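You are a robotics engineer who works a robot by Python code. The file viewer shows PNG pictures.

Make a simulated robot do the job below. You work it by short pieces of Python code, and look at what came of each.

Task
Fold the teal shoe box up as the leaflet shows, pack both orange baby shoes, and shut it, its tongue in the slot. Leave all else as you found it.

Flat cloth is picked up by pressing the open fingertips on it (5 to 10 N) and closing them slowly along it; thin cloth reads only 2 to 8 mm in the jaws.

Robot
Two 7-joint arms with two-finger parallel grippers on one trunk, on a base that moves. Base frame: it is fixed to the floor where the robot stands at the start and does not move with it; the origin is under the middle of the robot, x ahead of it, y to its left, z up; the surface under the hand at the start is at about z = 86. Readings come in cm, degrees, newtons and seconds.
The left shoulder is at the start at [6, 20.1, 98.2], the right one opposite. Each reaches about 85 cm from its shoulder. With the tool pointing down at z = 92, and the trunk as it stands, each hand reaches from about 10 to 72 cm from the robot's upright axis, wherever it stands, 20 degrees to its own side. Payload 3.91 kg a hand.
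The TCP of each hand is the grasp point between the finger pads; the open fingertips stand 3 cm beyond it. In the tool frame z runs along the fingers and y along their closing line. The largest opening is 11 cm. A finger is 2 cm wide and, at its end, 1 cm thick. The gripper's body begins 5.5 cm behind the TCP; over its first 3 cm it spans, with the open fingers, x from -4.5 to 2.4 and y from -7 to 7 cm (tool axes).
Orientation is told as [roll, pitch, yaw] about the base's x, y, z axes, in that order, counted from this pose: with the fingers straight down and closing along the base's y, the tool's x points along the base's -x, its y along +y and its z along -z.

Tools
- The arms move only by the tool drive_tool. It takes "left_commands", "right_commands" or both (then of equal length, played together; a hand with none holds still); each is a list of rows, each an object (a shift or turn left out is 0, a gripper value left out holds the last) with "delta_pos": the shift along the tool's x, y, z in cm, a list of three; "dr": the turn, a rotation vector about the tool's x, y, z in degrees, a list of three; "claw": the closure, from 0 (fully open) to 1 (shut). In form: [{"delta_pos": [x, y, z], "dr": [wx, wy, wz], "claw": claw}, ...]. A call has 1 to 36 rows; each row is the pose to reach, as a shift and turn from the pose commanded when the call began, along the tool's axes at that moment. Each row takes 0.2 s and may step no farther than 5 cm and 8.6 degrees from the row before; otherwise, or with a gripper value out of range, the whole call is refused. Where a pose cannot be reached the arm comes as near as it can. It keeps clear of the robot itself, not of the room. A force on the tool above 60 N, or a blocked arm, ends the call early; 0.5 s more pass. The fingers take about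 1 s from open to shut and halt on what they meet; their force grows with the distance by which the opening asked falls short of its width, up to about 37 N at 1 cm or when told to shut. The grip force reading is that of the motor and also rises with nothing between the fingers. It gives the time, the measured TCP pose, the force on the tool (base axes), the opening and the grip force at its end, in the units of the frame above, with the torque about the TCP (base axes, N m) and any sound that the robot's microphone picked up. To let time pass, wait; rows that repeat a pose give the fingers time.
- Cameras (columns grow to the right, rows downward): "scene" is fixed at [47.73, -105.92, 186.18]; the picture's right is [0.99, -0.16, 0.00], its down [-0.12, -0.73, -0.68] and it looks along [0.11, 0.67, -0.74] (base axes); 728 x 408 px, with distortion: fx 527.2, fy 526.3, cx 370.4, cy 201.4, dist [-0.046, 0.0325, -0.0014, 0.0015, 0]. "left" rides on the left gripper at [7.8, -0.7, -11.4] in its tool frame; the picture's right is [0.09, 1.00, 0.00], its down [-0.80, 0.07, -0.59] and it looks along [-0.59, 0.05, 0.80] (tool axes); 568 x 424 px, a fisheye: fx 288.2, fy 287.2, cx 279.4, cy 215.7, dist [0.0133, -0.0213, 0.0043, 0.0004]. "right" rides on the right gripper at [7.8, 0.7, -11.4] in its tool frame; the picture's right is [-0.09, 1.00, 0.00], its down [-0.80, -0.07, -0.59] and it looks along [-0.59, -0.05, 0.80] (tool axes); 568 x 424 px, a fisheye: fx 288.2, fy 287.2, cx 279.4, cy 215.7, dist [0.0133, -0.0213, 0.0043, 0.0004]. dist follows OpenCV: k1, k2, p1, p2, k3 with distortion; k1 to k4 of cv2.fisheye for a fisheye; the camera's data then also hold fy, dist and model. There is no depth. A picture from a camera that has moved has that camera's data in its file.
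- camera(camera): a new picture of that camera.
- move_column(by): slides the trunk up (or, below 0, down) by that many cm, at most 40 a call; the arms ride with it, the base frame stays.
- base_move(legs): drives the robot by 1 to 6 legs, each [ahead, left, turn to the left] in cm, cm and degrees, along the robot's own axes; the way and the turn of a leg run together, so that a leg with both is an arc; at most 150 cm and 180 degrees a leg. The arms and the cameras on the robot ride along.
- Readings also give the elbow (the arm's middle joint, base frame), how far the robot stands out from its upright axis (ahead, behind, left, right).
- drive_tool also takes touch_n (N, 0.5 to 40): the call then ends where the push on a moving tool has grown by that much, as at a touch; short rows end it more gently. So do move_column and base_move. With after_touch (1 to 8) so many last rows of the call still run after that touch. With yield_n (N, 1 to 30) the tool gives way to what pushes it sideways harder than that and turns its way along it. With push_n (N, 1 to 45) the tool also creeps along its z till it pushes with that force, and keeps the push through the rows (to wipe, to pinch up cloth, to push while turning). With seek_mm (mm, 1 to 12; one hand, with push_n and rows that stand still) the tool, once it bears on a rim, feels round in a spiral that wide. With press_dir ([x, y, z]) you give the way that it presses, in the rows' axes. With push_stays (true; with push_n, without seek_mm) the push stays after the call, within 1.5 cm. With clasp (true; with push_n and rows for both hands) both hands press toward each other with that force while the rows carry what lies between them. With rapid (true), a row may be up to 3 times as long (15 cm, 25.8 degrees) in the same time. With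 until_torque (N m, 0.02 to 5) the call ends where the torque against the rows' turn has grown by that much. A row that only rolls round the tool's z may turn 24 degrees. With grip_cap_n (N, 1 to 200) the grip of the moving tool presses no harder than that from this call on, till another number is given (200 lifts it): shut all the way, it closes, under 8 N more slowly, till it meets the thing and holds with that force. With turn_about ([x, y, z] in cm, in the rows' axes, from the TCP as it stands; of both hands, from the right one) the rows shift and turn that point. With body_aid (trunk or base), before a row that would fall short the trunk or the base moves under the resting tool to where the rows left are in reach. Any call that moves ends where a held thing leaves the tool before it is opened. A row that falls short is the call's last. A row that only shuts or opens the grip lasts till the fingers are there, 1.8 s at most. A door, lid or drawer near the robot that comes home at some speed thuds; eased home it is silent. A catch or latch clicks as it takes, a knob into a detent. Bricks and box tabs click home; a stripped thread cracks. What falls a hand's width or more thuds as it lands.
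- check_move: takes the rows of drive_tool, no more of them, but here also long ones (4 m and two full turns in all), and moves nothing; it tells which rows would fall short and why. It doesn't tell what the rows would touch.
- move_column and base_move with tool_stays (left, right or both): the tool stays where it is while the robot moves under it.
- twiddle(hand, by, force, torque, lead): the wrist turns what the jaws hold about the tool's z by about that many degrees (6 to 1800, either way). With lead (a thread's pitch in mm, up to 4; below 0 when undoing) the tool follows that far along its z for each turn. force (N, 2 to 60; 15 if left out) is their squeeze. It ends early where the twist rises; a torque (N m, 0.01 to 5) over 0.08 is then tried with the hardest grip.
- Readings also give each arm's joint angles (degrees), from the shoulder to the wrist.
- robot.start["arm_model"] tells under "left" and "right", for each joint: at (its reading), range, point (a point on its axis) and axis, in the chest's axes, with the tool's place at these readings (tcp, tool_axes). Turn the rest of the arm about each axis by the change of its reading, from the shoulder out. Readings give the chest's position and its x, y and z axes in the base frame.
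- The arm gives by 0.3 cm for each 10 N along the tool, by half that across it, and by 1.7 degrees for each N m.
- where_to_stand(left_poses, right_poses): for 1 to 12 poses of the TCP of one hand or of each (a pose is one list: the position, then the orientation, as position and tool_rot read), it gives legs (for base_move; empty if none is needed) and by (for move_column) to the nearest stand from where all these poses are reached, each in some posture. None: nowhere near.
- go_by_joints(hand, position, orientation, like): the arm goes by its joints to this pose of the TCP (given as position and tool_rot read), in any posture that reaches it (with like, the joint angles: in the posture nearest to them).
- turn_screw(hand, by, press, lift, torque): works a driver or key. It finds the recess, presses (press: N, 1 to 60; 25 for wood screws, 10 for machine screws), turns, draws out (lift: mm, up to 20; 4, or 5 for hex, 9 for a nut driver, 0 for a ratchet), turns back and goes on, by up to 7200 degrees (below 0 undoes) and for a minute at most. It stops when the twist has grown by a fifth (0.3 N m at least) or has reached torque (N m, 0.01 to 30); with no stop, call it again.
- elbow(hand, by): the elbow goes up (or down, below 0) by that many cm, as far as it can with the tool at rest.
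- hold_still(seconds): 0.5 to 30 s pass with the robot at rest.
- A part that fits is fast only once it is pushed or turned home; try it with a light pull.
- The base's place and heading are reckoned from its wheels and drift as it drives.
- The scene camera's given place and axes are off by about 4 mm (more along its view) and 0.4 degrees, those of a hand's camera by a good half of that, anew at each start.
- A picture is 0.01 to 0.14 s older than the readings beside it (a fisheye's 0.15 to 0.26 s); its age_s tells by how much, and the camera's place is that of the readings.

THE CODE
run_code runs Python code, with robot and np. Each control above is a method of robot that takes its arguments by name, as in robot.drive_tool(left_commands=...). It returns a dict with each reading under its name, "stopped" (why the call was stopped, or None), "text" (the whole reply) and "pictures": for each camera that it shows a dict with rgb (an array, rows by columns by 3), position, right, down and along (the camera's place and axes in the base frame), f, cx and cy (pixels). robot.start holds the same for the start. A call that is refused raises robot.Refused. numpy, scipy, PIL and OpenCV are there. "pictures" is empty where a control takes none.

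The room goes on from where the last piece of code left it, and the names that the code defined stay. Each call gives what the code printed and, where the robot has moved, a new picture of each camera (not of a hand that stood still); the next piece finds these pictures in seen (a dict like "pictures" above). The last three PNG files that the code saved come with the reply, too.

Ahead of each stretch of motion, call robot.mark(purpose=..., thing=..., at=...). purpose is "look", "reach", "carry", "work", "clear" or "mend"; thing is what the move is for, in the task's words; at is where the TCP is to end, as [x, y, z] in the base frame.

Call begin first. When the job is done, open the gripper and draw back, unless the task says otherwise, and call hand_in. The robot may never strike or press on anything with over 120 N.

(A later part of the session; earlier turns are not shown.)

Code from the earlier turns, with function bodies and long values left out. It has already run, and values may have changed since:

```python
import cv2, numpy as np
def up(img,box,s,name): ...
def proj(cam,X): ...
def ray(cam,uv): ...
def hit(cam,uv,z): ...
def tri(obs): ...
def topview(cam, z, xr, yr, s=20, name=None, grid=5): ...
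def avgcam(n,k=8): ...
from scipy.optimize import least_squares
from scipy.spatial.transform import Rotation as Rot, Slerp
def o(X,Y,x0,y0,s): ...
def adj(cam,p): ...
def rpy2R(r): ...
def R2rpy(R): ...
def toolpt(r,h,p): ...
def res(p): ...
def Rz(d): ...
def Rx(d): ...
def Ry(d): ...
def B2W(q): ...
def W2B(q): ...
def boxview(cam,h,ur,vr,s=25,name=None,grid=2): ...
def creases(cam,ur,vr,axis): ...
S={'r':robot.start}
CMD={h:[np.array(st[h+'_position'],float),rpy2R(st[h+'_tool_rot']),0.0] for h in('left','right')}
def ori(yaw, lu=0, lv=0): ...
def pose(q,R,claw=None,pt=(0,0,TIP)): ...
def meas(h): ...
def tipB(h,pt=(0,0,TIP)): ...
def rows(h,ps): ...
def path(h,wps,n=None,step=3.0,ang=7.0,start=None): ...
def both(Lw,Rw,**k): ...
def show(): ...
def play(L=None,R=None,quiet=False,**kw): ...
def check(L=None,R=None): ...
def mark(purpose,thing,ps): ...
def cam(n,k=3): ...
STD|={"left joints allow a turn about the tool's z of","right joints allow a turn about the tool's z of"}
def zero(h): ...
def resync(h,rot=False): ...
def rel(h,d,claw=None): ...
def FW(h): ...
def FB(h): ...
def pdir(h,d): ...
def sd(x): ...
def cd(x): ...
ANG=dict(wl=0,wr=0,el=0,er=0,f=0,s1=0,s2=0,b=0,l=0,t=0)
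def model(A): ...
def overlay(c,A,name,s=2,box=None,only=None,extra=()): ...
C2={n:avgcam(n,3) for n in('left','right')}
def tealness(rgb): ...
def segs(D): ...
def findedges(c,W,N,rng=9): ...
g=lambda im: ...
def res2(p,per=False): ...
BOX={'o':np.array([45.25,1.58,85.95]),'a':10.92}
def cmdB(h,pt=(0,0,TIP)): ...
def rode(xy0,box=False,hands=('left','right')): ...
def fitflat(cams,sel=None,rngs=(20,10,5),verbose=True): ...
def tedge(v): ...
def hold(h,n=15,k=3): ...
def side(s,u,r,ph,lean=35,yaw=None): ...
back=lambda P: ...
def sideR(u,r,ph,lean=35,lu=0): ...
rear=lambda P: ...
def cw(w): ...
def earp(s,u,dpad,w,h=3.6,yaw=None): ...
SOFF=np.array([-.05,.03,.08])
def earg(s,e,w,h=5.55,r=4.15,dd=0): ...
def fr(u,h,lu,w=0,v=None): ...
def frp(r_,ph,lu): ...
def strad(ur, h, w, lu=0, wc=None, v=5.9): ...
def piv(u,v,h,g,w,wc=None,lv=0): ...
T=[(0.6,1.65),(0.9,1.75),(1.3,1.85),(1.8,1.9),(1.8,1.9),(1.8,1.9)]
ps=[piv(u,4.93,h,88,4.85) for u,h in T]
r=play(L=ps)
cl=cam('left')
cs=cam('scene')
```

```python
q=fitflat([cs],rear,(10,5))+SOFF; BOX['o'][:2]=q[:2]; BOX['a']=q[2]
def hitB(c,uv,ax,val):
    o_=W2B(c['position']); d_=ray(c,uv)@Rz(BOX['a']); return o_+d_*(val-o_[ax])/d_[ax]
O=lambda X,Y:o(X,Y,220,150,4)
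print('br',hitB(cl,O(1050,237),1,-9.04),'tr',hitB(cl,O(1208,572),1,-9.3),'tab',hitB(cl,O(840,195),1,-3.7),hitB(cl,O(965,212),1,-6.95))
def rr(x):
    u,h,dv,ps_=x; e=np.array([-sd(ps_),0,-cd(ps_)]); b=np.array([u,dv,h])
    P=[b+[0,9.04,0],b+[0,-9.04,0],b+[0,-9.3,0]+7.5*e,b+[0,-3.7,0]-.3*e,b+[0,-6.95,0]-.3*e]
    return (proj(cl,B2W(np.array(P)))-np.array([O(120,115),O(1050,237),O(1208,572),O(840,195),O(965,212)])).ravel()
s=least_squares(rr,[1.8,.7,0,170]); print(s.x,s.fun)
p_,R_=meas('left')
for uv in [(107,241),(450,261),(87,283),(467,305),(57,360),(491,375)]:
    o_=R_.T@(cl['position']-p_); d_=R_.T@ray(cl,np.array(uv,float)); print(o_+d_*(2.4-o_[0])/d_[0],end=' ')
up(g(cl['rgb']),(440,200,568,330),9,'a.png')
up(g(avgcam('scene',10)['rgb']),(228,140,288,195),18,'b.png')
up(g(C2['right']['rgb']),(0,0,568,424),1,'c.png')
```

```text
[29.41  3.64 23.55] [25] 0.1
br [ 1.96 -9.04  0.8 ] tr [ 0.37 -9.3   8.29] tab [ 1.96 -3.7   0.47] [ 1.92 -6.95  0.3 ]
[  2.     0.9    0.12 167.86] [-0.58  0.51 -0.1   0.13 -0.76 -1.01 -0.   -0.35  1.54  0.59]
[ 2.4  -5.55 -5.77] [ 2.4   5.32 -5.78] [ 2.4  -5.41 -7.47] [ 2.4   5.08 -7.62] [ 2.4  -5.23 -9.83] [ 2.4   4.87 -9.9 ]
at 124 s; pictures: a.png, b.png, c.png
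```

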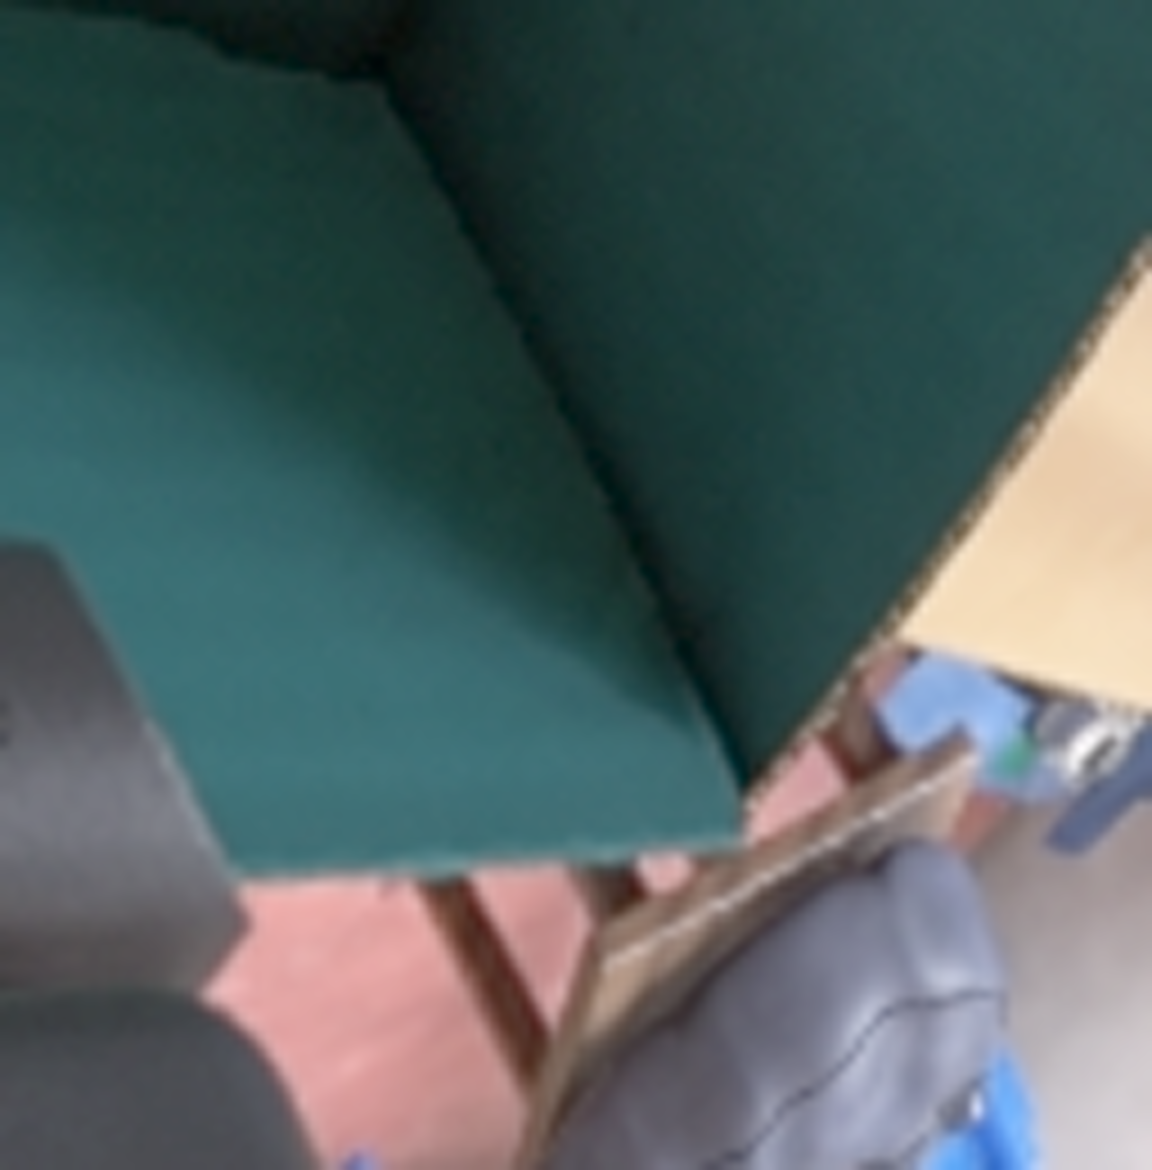

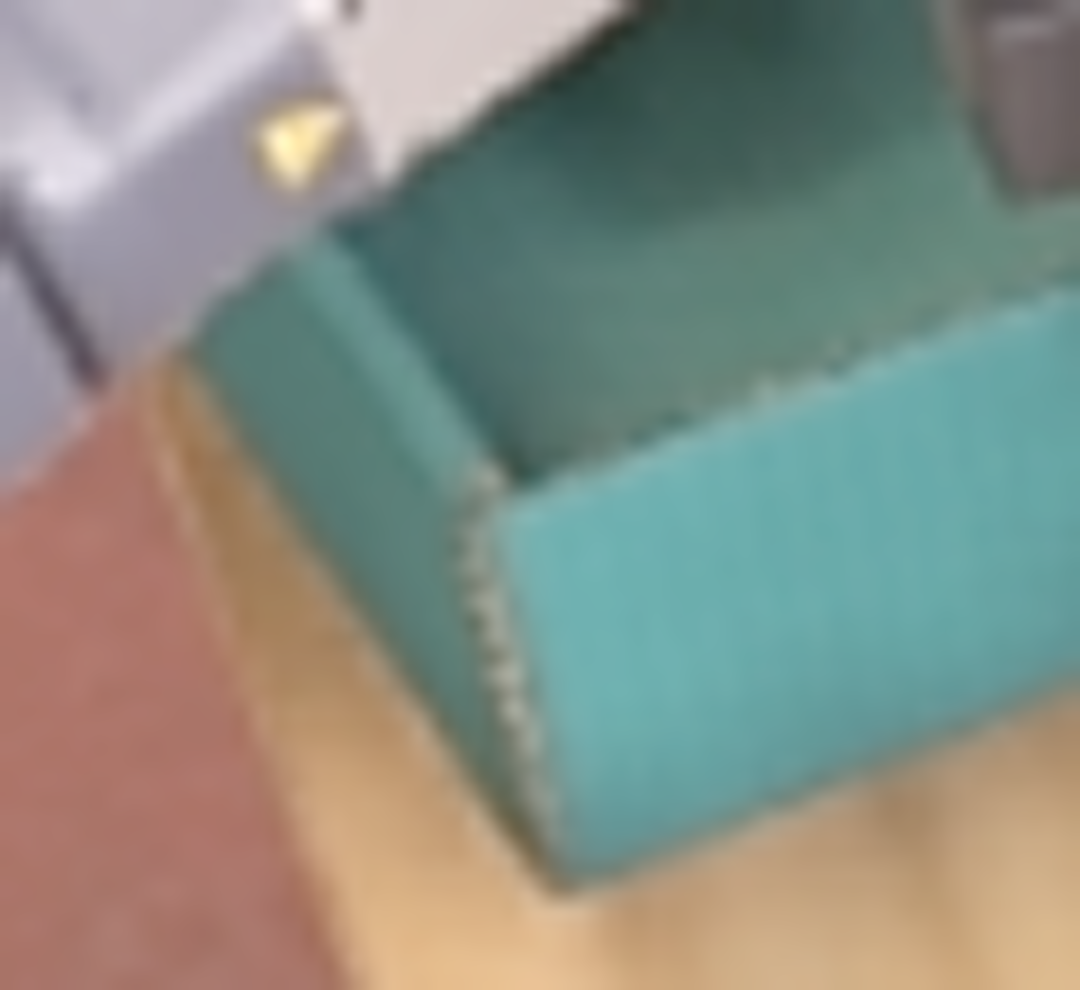

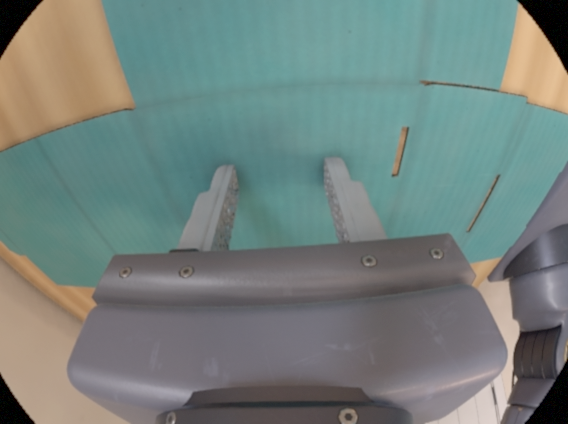

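```python
def rotabout(ps,pt,rv):
    Q=Rot.from_rotvec(Rz(BOX['a'])@np.radians(rv)).as_matrix(); c=ps[0]+ps[1]@np.array(pt,float)
    return [c+Q@(ps[0]-c),Q@ps[1],ps[2]]
resync('right')
ps=[rotabout([CMD['right'][0],CMD['right'][1],None],(0,-2.2,3),(-a,0,0)) for a in (1.1,2.2,2.2)]
mark('mend','press the side walls of the teal shoe box upright',ps[-1])
r=play(R=ps,push_n=32,push_stays=True,press_dir=pdir('right',(0,0,-1)),quiet=True)
print(tipB('right',(-1,r['right_grip_width']/2,-4.6)))
resync('left',True)
def palm(u,h,al,w,wc=None,vo=9.83):
    vi=vo-w/cd(al)+(8.1-h)*sd(al)/cd(al)
    return pose((u,vi,h),ori(-180,0,-al),cw(w if wc is None else wc),(-1,w/2,3))
A_=np.linspace(0,16,8)[1:]; W=np.linspace(4.82,3.0,8)[1:]
ps=[palm(1.8,1.9+.03*i,A_[i],W[i],W[min(i+1,6)]) for i in range(7)]+[palm(u,2.0,16,3) for u in (1.5,1.2,.95,.75,.65,.65,.65)]
check(ps)
mark('work','press the tabs of the teal shoe box into their slots',ps[-1]); r=play(L=ps)
print(tipB('left',(-1,1.5,3)),tipB('left',(-1.5,5.45,-5.6)))
cl=cam('left'); up(g(cl['rgb']),(160,130,560,350),3,'c.png')
cs=cam('scene'); fitflat([cs],rear,(10,5)); overlay(cs,ANG,'b.png',8,(190,90,340,210),only=[])
```

```text
t 125.4 stopped: None {'right_still pressing with': 32}
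[12.16 -9.9   7.98]
every row is in reach
t 128.2 stopped: None {'left_mean force': [5.87, 1.5, -0.47], 'right_mean force': [0.0, -2.3, 31.97], 'right_still pressing with': 32}
  l tipB [ 1.85 10.02  2.59] rot [-15.8, 0.2, -156.2] F [ 5.98 -0.98 -0.47] M [ 0.02 -0.12  0.1 ] w 2.95 err [0.19 0.13 0.18]
  r tipB [13.46 -8.51  0.38] rot [0.9, 0.5, -165.4] F [-0.92 -2.11 31.97] M [ 0.63 -0.    0.12] w 3.34 err [-0.02 -0.03  0.94]
[0.86 8.58 2.18] [0.35 2.43 9.38]
[29.43  3.51 23.88] [27] 0.32
at 128 s; pictures: scene, left, c.png, b.png
```

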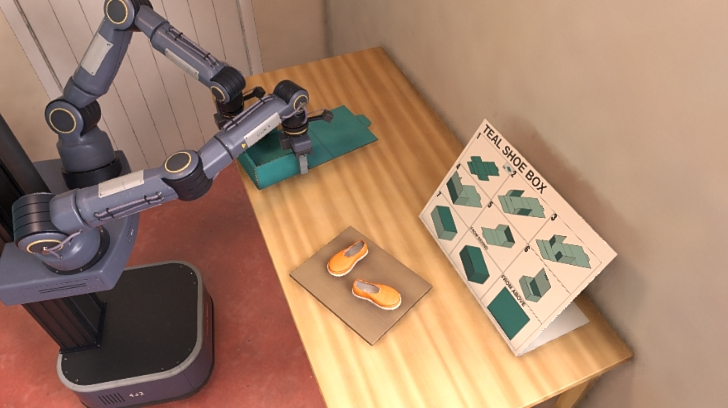

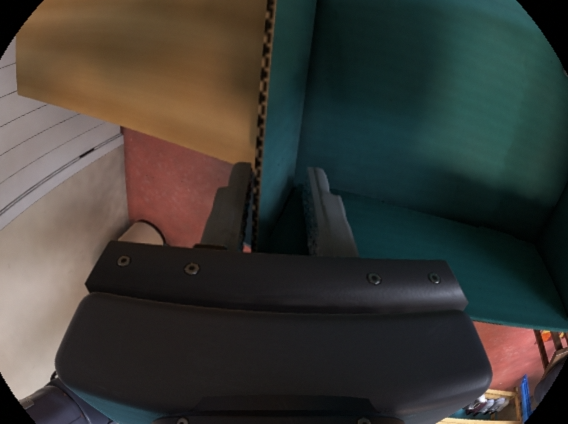

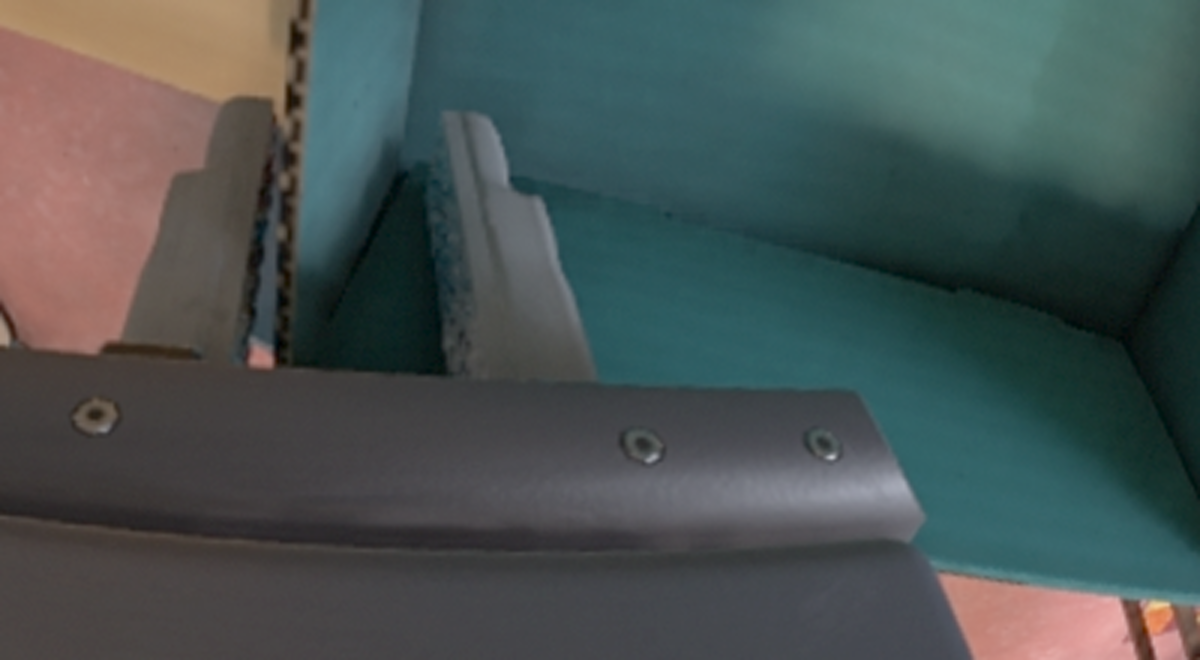

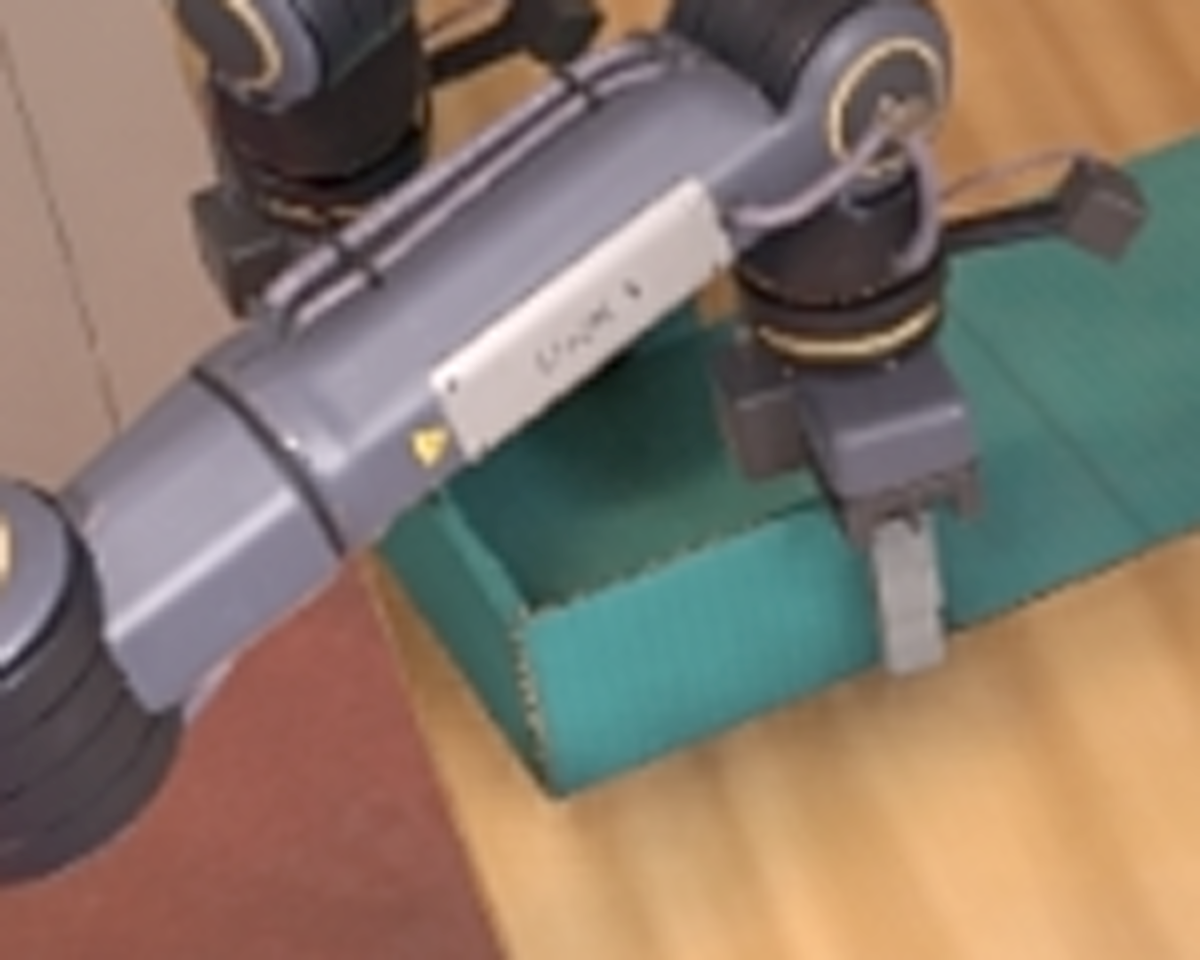

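```python
ps=[palm(0.57,h,16,3) for h in np.arange(1.85,0.1,-0.15)]
mark('work','press the tabs of the teal shoe box into their slots',ps[-1]); r=play(L=ps,touch_n=22)
print([l for l in r['text'].split('\n') if ':' not in l or 'sound' in l or 'click' in l])
print(tipB('left',(-1,1.5,3)),tipB('left',(-1.5,5.45,-5.6)))
cl=cam('left'); up(g(cl['rgb']),(160,130,560,350),3,'c.png')
cs=cam('scene'); fitflat([cs],rear,(10,5)); overlay(cs,ANG,'b.png',8,(190,90,340,210),only=[])
```

```text
t 130.9 stopped: None {'right_still pressing with': 32}
  l tipB [ 1.77 10.1   1.42] rot [-14.3, -0.1, -156.0] F [ 6.33 -6.48 14.8 ] M [-0.64  0.3   0.32] w 2.94 err [ 0.21 -0.23  0.83]
  r tipB [13.45 -8.49  0.38] rot [0.9, 0.5, -165.4] F [-0.46 -1.55 31.7 ] M [0.59 0.   0.12] w 3.34 err [-0.03 -0.01  0.94]
[]
[0.77 8.64 1.05] [0.33 2.68 8.41]
[29.42  3.52 23.93] [27] 0.26
at 131 s; pictures: scene, left, c.png, b.png
```

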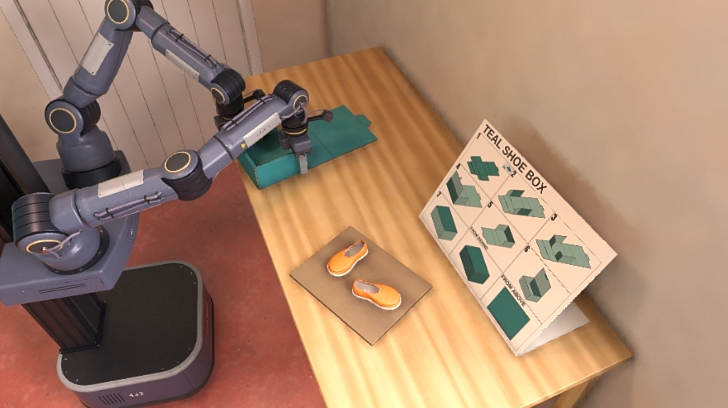

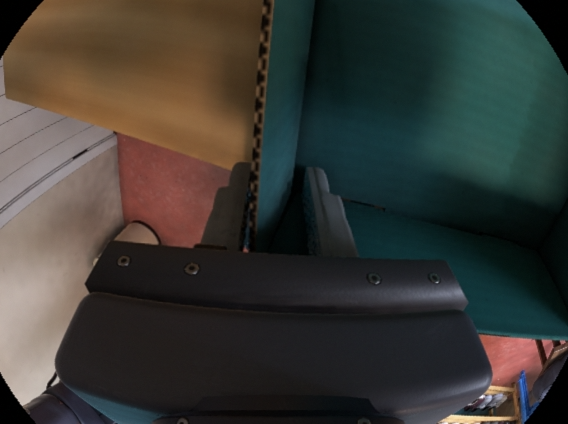

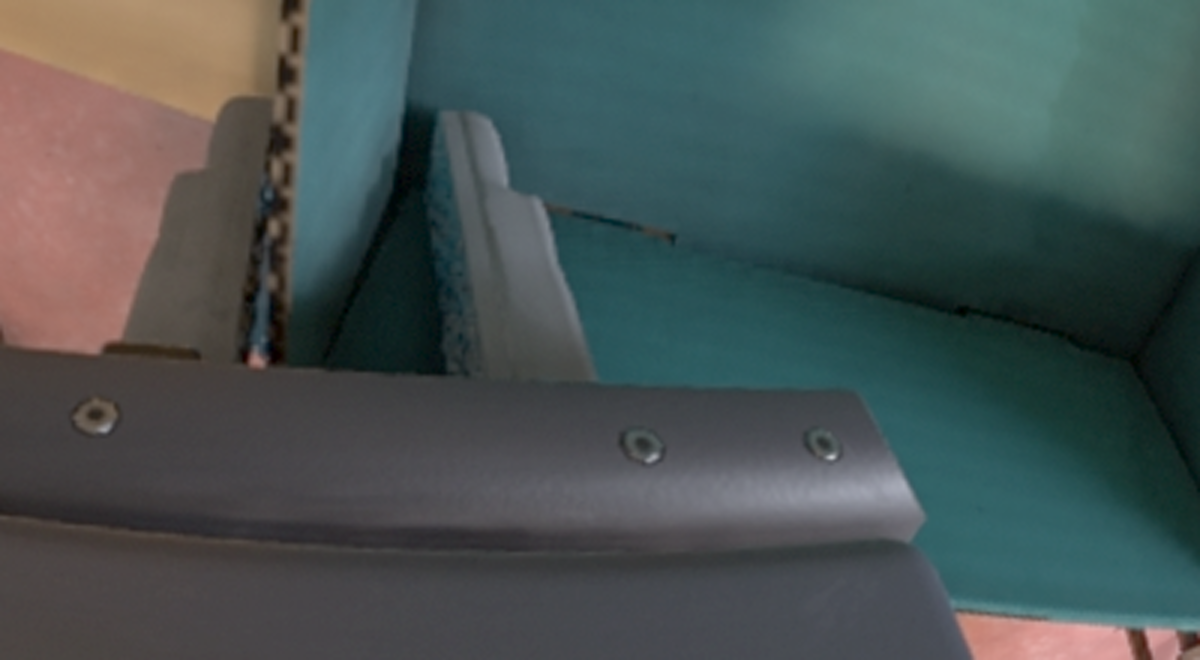

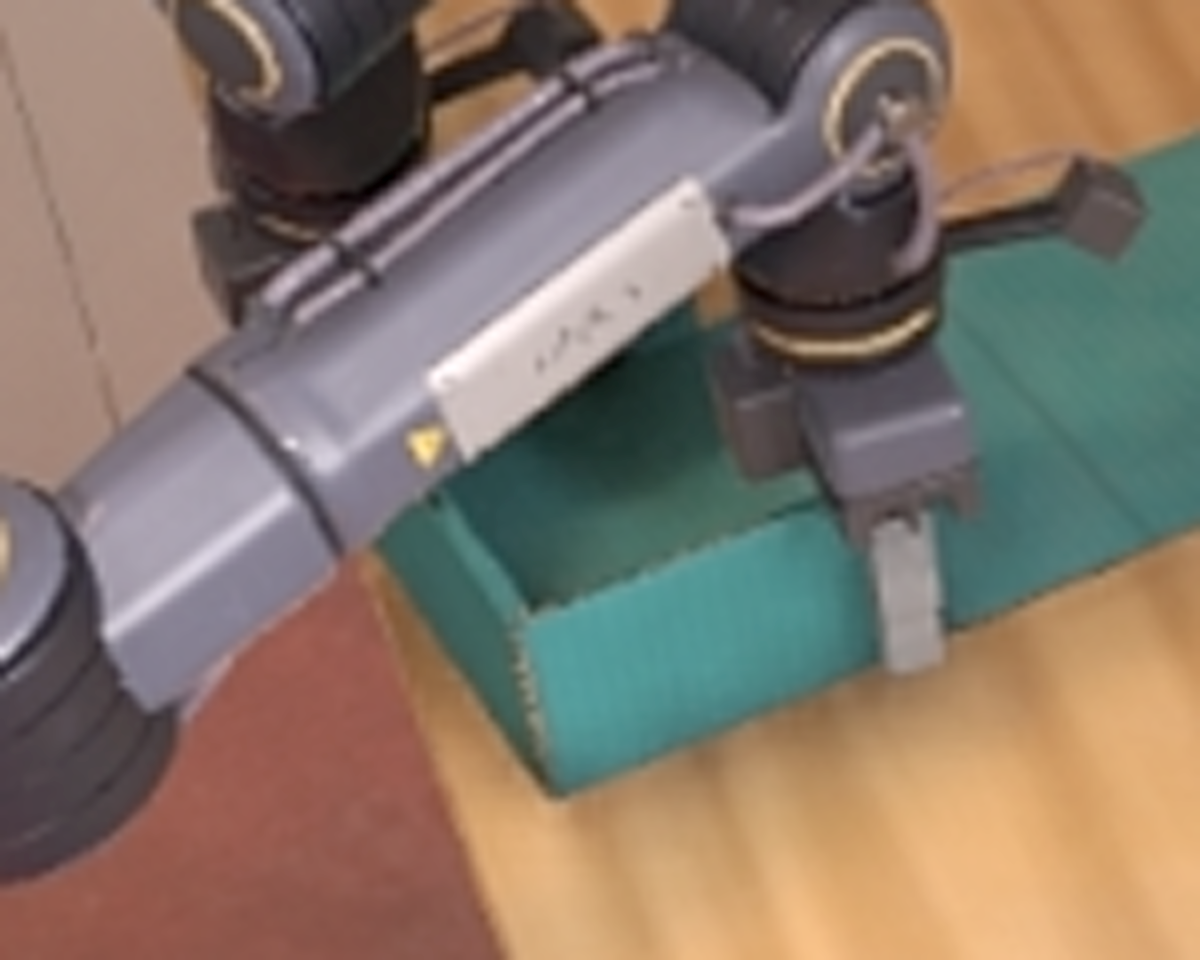

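```python
ps=[palm(0.5,h,16,3,vo=9.7) for h in (0.1,-0.05,-0.2,-0.35,-0.5,-0.5,-0.5)]
r=play(L=ps,touch_n=22)
print(tipB('left',(-1,1.5,3)),tipB('left',(-1.5,5.45,-5.6)))
cl=cam('left',6); up(g(cl['rgb']),(290,170,568,360),5,'c.png')
cs=cam('scene',6); fitflat([cs],rear,(10,5)); up(g(cs['rgb']),(228,140,288,195),14,'b.png')
```

```text
t 132.5 stopped: None {'left_mean force': [6.89, -1.36, 22.02], 'right_mean force': [1.75, -0.9, 31.57], 'right_still pressing with': 32}
  l tipB [1.74 9.85 1.03] rot [-13.2, -0.2, -155.8] F [ 5.77 -4.01 22.02] M [-1.14  0.39  0.29] w 2.92 err [ 0.26 -0.49  1.15]
  r tipB [13.45 -8.49  0.38] rot [0.9, 0.6, -165.4] F [ 1.24 -1.53 31.57] M [0.62 0.01 0.12] w 3.34 err [-0.03 -0.01  0.94]
[0.76 8.38 0.69] [0.34 2.57 8.16]
[29.42  3.52 23.94] [27] 0.26
at 133 s; pictures: scene, left, c.png, b.png
```

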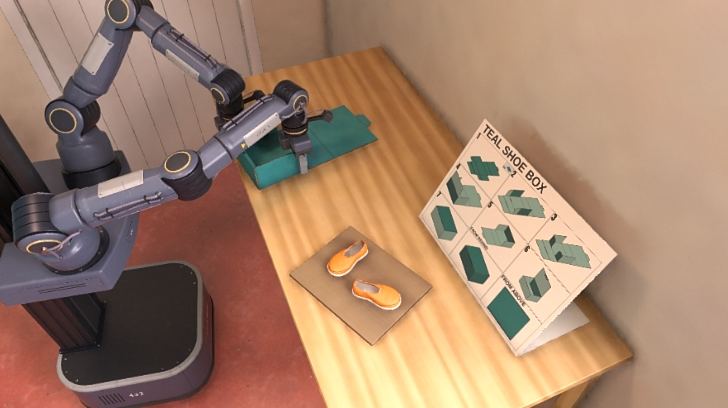

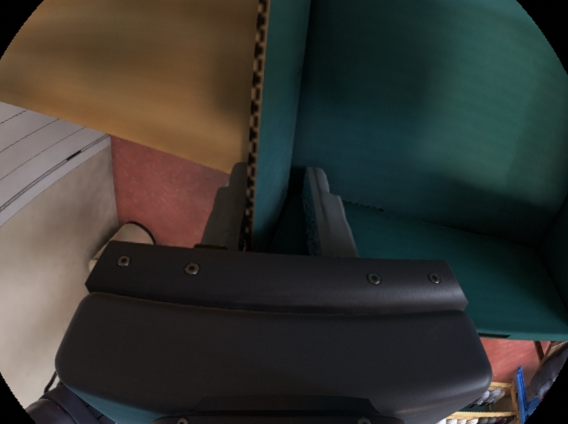

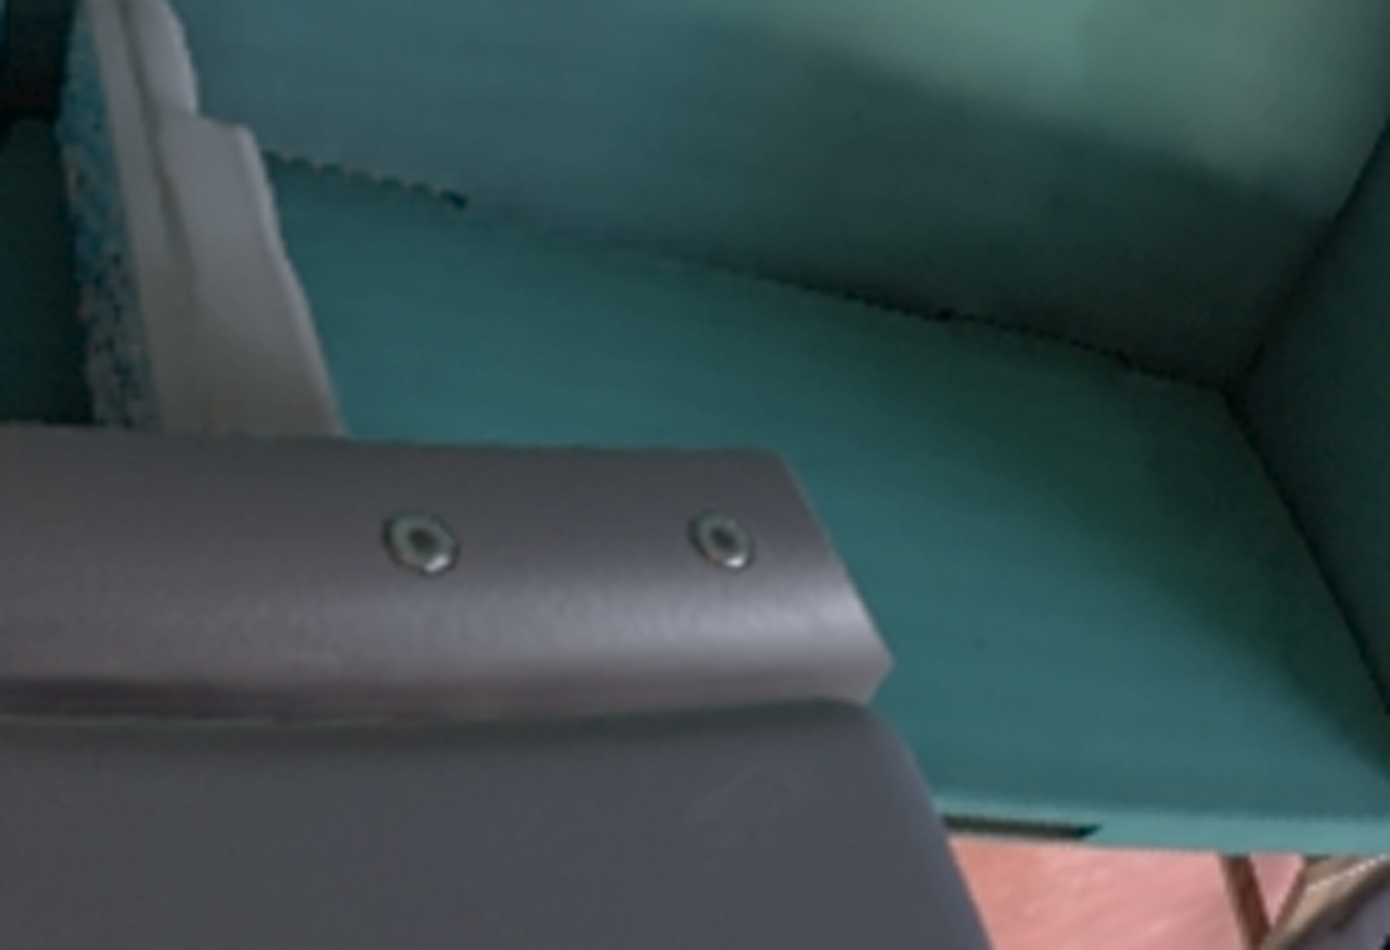

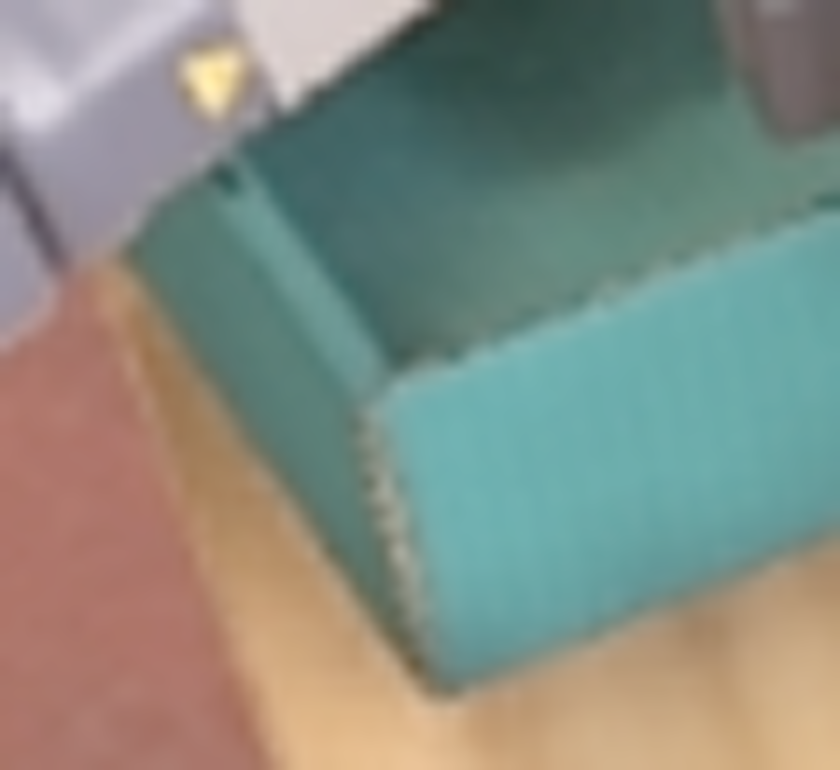

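```python
print([k for k in r if k not in STD])
b=rel('left',(-0.1,0,-0.2))
ps=[rotabout(b,(-1.5,5.45,-5.6),(0,a,0)) for a in (0.7,1.4,2.0,2.0,2.0,2.0)]
print(W2B(ps[-1][0]+ps[-1][1]@[-1,1.5,3]))
r=play(L=ps,touch_n=18)
print(tipB('left',(-1,1.5,3)),tipB('left',(-1.5,5.45,-5.6)))
cl=cam('left',6); up(g(cl['rgb']),(290,170,568,360),5,'c.png')
cs=cam('scene',6); fitflat([cs],rear,(10,5)); up(g(cs['rgb']),(228,140,288,195),14,'b.png')
```

```text
['left_mean force', 'right_mean force', 'right_still pressing with']
[ 0.15  9.05 -0.71]
t 133.9 stopped: None {'left_mean force': [11.77, -1.0, 24.51], 'right_mean force': [-0.03, -1.16, 32.1], 'right_still pressing with': 32, 'heard': 'click, click'}
  l tipB [1.69 9.83 1.11] rot [-13.0, -1.3, -156.1] F [10.38 -5.63 24.51] M [-1.22  0.    0.21] w 2.92 err [ 0.49 -0.5   1.48]
  r tipB [13.44 -8.48  0.38] rot [0.9, 0.5, -165.4] F [-0.49 -1.05 32.1 ] M [0.61 0.   0.07] w 3.34 err [-0.04 -0.    0.94]
[0.68 8.37 0.79] [0.38 2.58 8.29]
[29.41  3.55 23.92] [27] 0.28
at 134 s; pictures: scene, c.png, b.png
```

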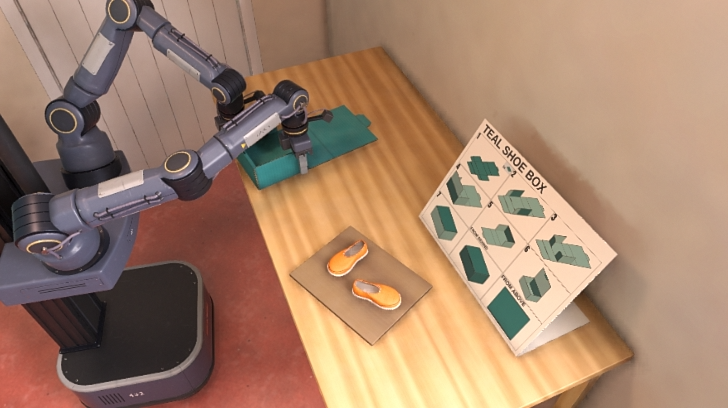

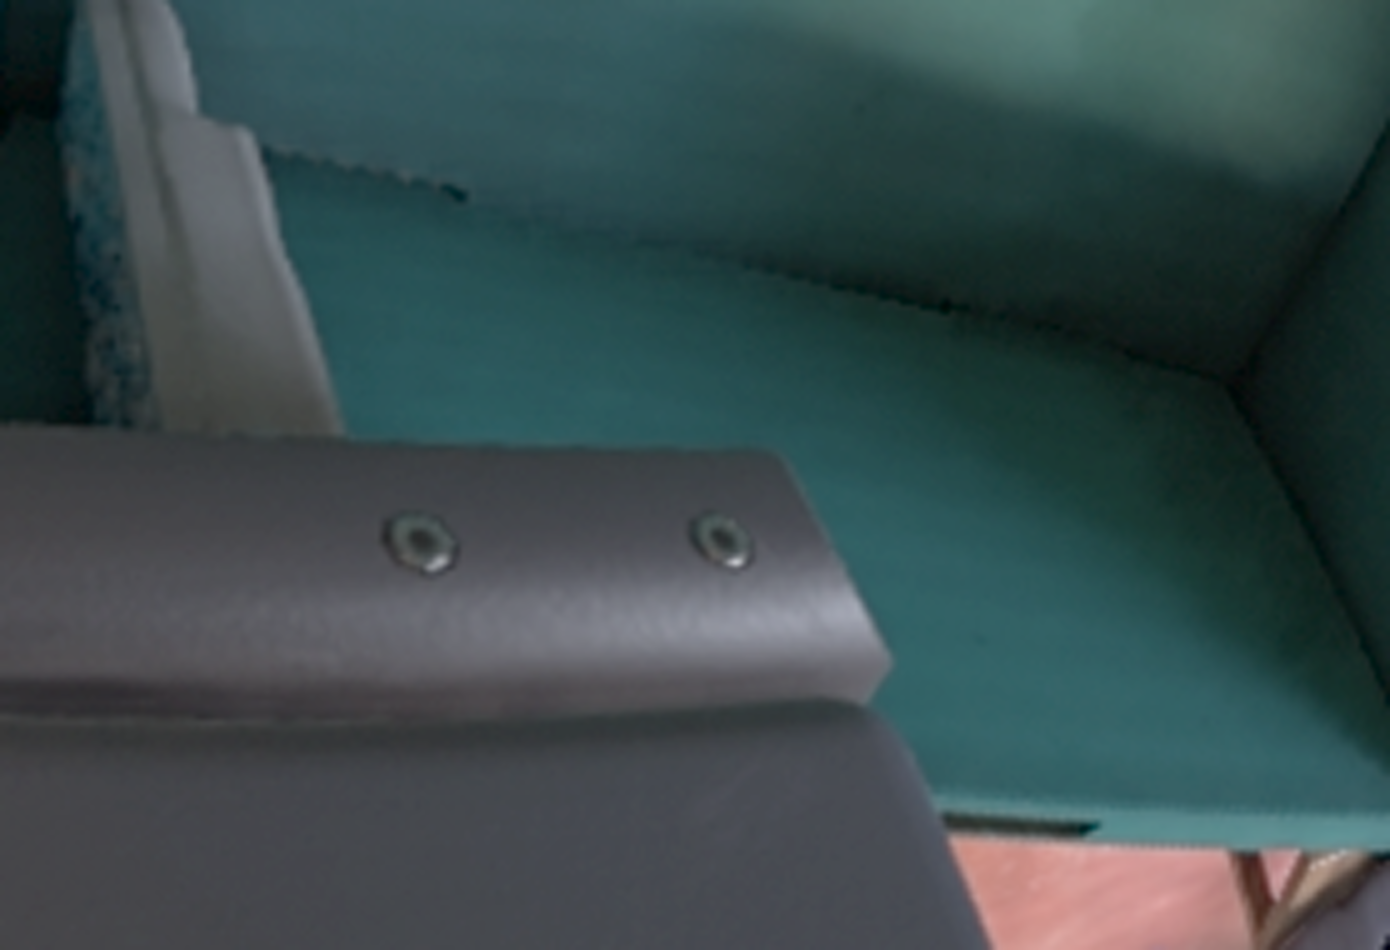

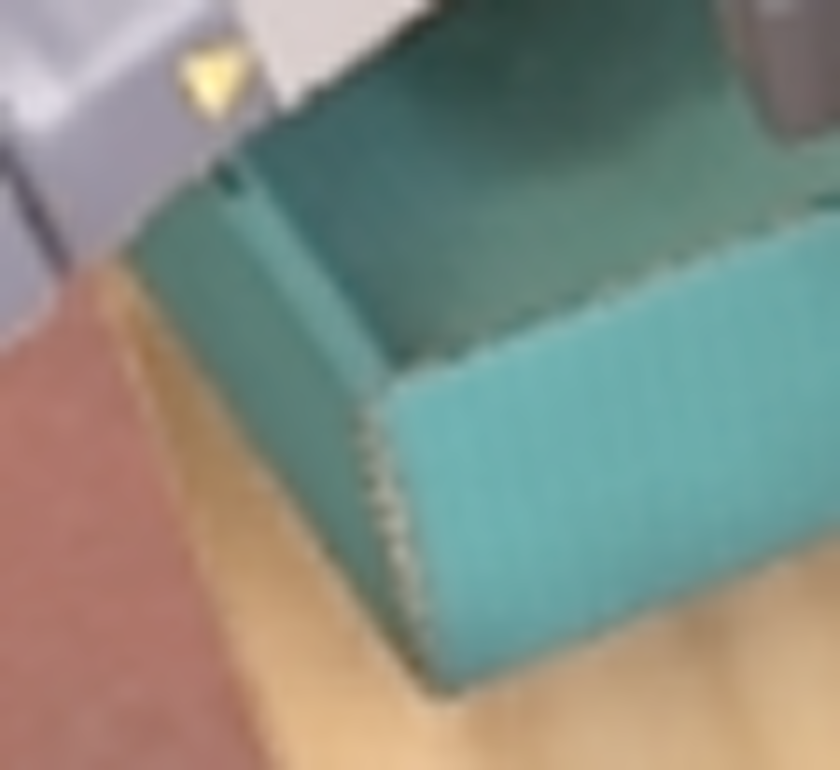

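```python
ps=[palm(0.7,0.4,15,3),palm(0.9,1.1,15,3,4),palm(1.5,1.8,14,3.4,5,vo=10.0),palm(2.5,2.8,10,4.2,6,vo=10.5),palm(3.5,4.5,6,5.2,6,vo=11.3),palm(4.2,6.8,3,6,vo=12),palm(4.8,9.2,0,6,vo=12.5),palm(5,11,0,6,vo=12.8)]
mark('clear','front wall of the teal shoe box',ps[-1]); r=play(L=ps)
cl=cam('left'); cs=cam('scene'); q=fitflat([cs],rear,(10,5))+SOFF; BOX['o'][:2]=q[:2]; BOX['a']=q[2]
ANG.update(f=90,s1=90,s2=90,wl=90,wr=90)
overlay(cl,ANG,'a.png',2,only=['inner','walll'])
# arm model
AM=robot.start['arm_model']
def fk(h,qd):
    m=AM[h]; R=np.eye(3); t=np.zeros(3); pts=[]
    for q_,a0_,pt,ax in zip(qd,m['at'],m['point'],m['axis']):
        pt=np.array(pt); pts.append(R@pt+t); Q=Rot.from_rotvec(np.radians(q_-a0_)*np.array(ax)).as_matrix()
        t=t+R@(pt-Q@pt); R=R@Q
    return R@np.array(m['tcp'])+t,R@np.array(m['tool_axes']).T,pts
def ik(h,p,R,base,q0,z=98.3):
    Q=Rz(base[2]); p=Q.T@(p-[base[0],base[1],z]); R=Q.T@R; rg=np.array(AM[h]['range'],float); mid=rg.mean(1); hw=(rg[:,1]-rg[:,0])/2
    q0=np.clip(q0,rg[:,0]+.1,rg[:,1]-.1)
    def f(q): 
        a,b,_=fk(h,q); return np.r_[a-p,20*Rot.from_matrix(b.T@R).as_rotvec(),.0008*(q-q0),.15*((q-mid)/hw)**5]
    s=least_squares(f,q0,bounds=(rg[:,0],rg[:,1]),max_nfev=60); return s.x,np.linalg.norm(s.fun[:6])
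a,b,_=fk('left',S['r']['left_joint angles']); print(np.array(S['r']['chest axes']).T@a+S['r']['chest position'],meas('left')[0])
topview(cs,88.5,(42,72),(-55,-22),30,'b.png',grid=2)
```

```text
t 136.0 stopped: None {'right_still pressing with': 32}
  l tipB [ 6.04  9.8  11.11] rot [0.2, -0.4, -156.5] F [0.2  0.46 0.3 ] M [0.02 0.   0.01] w 6.03 err [0.06 0.01 0.11]
  r tipB [13.44 -8.48  0.38] rot [0.9, 0.5, -165.5] F [-1.43 -2.76 31.5 ] M [ 0.6  -0.    0.07] w 3.34 err [-0.04 -0.    0.94]
[29.35  3.54 23.85] [27] 0.45
[ 30.8   15.09 100.17] [ 30.98  15.08 100.06]
at 136 s; pictures: scene, left, a.png, b.png
```

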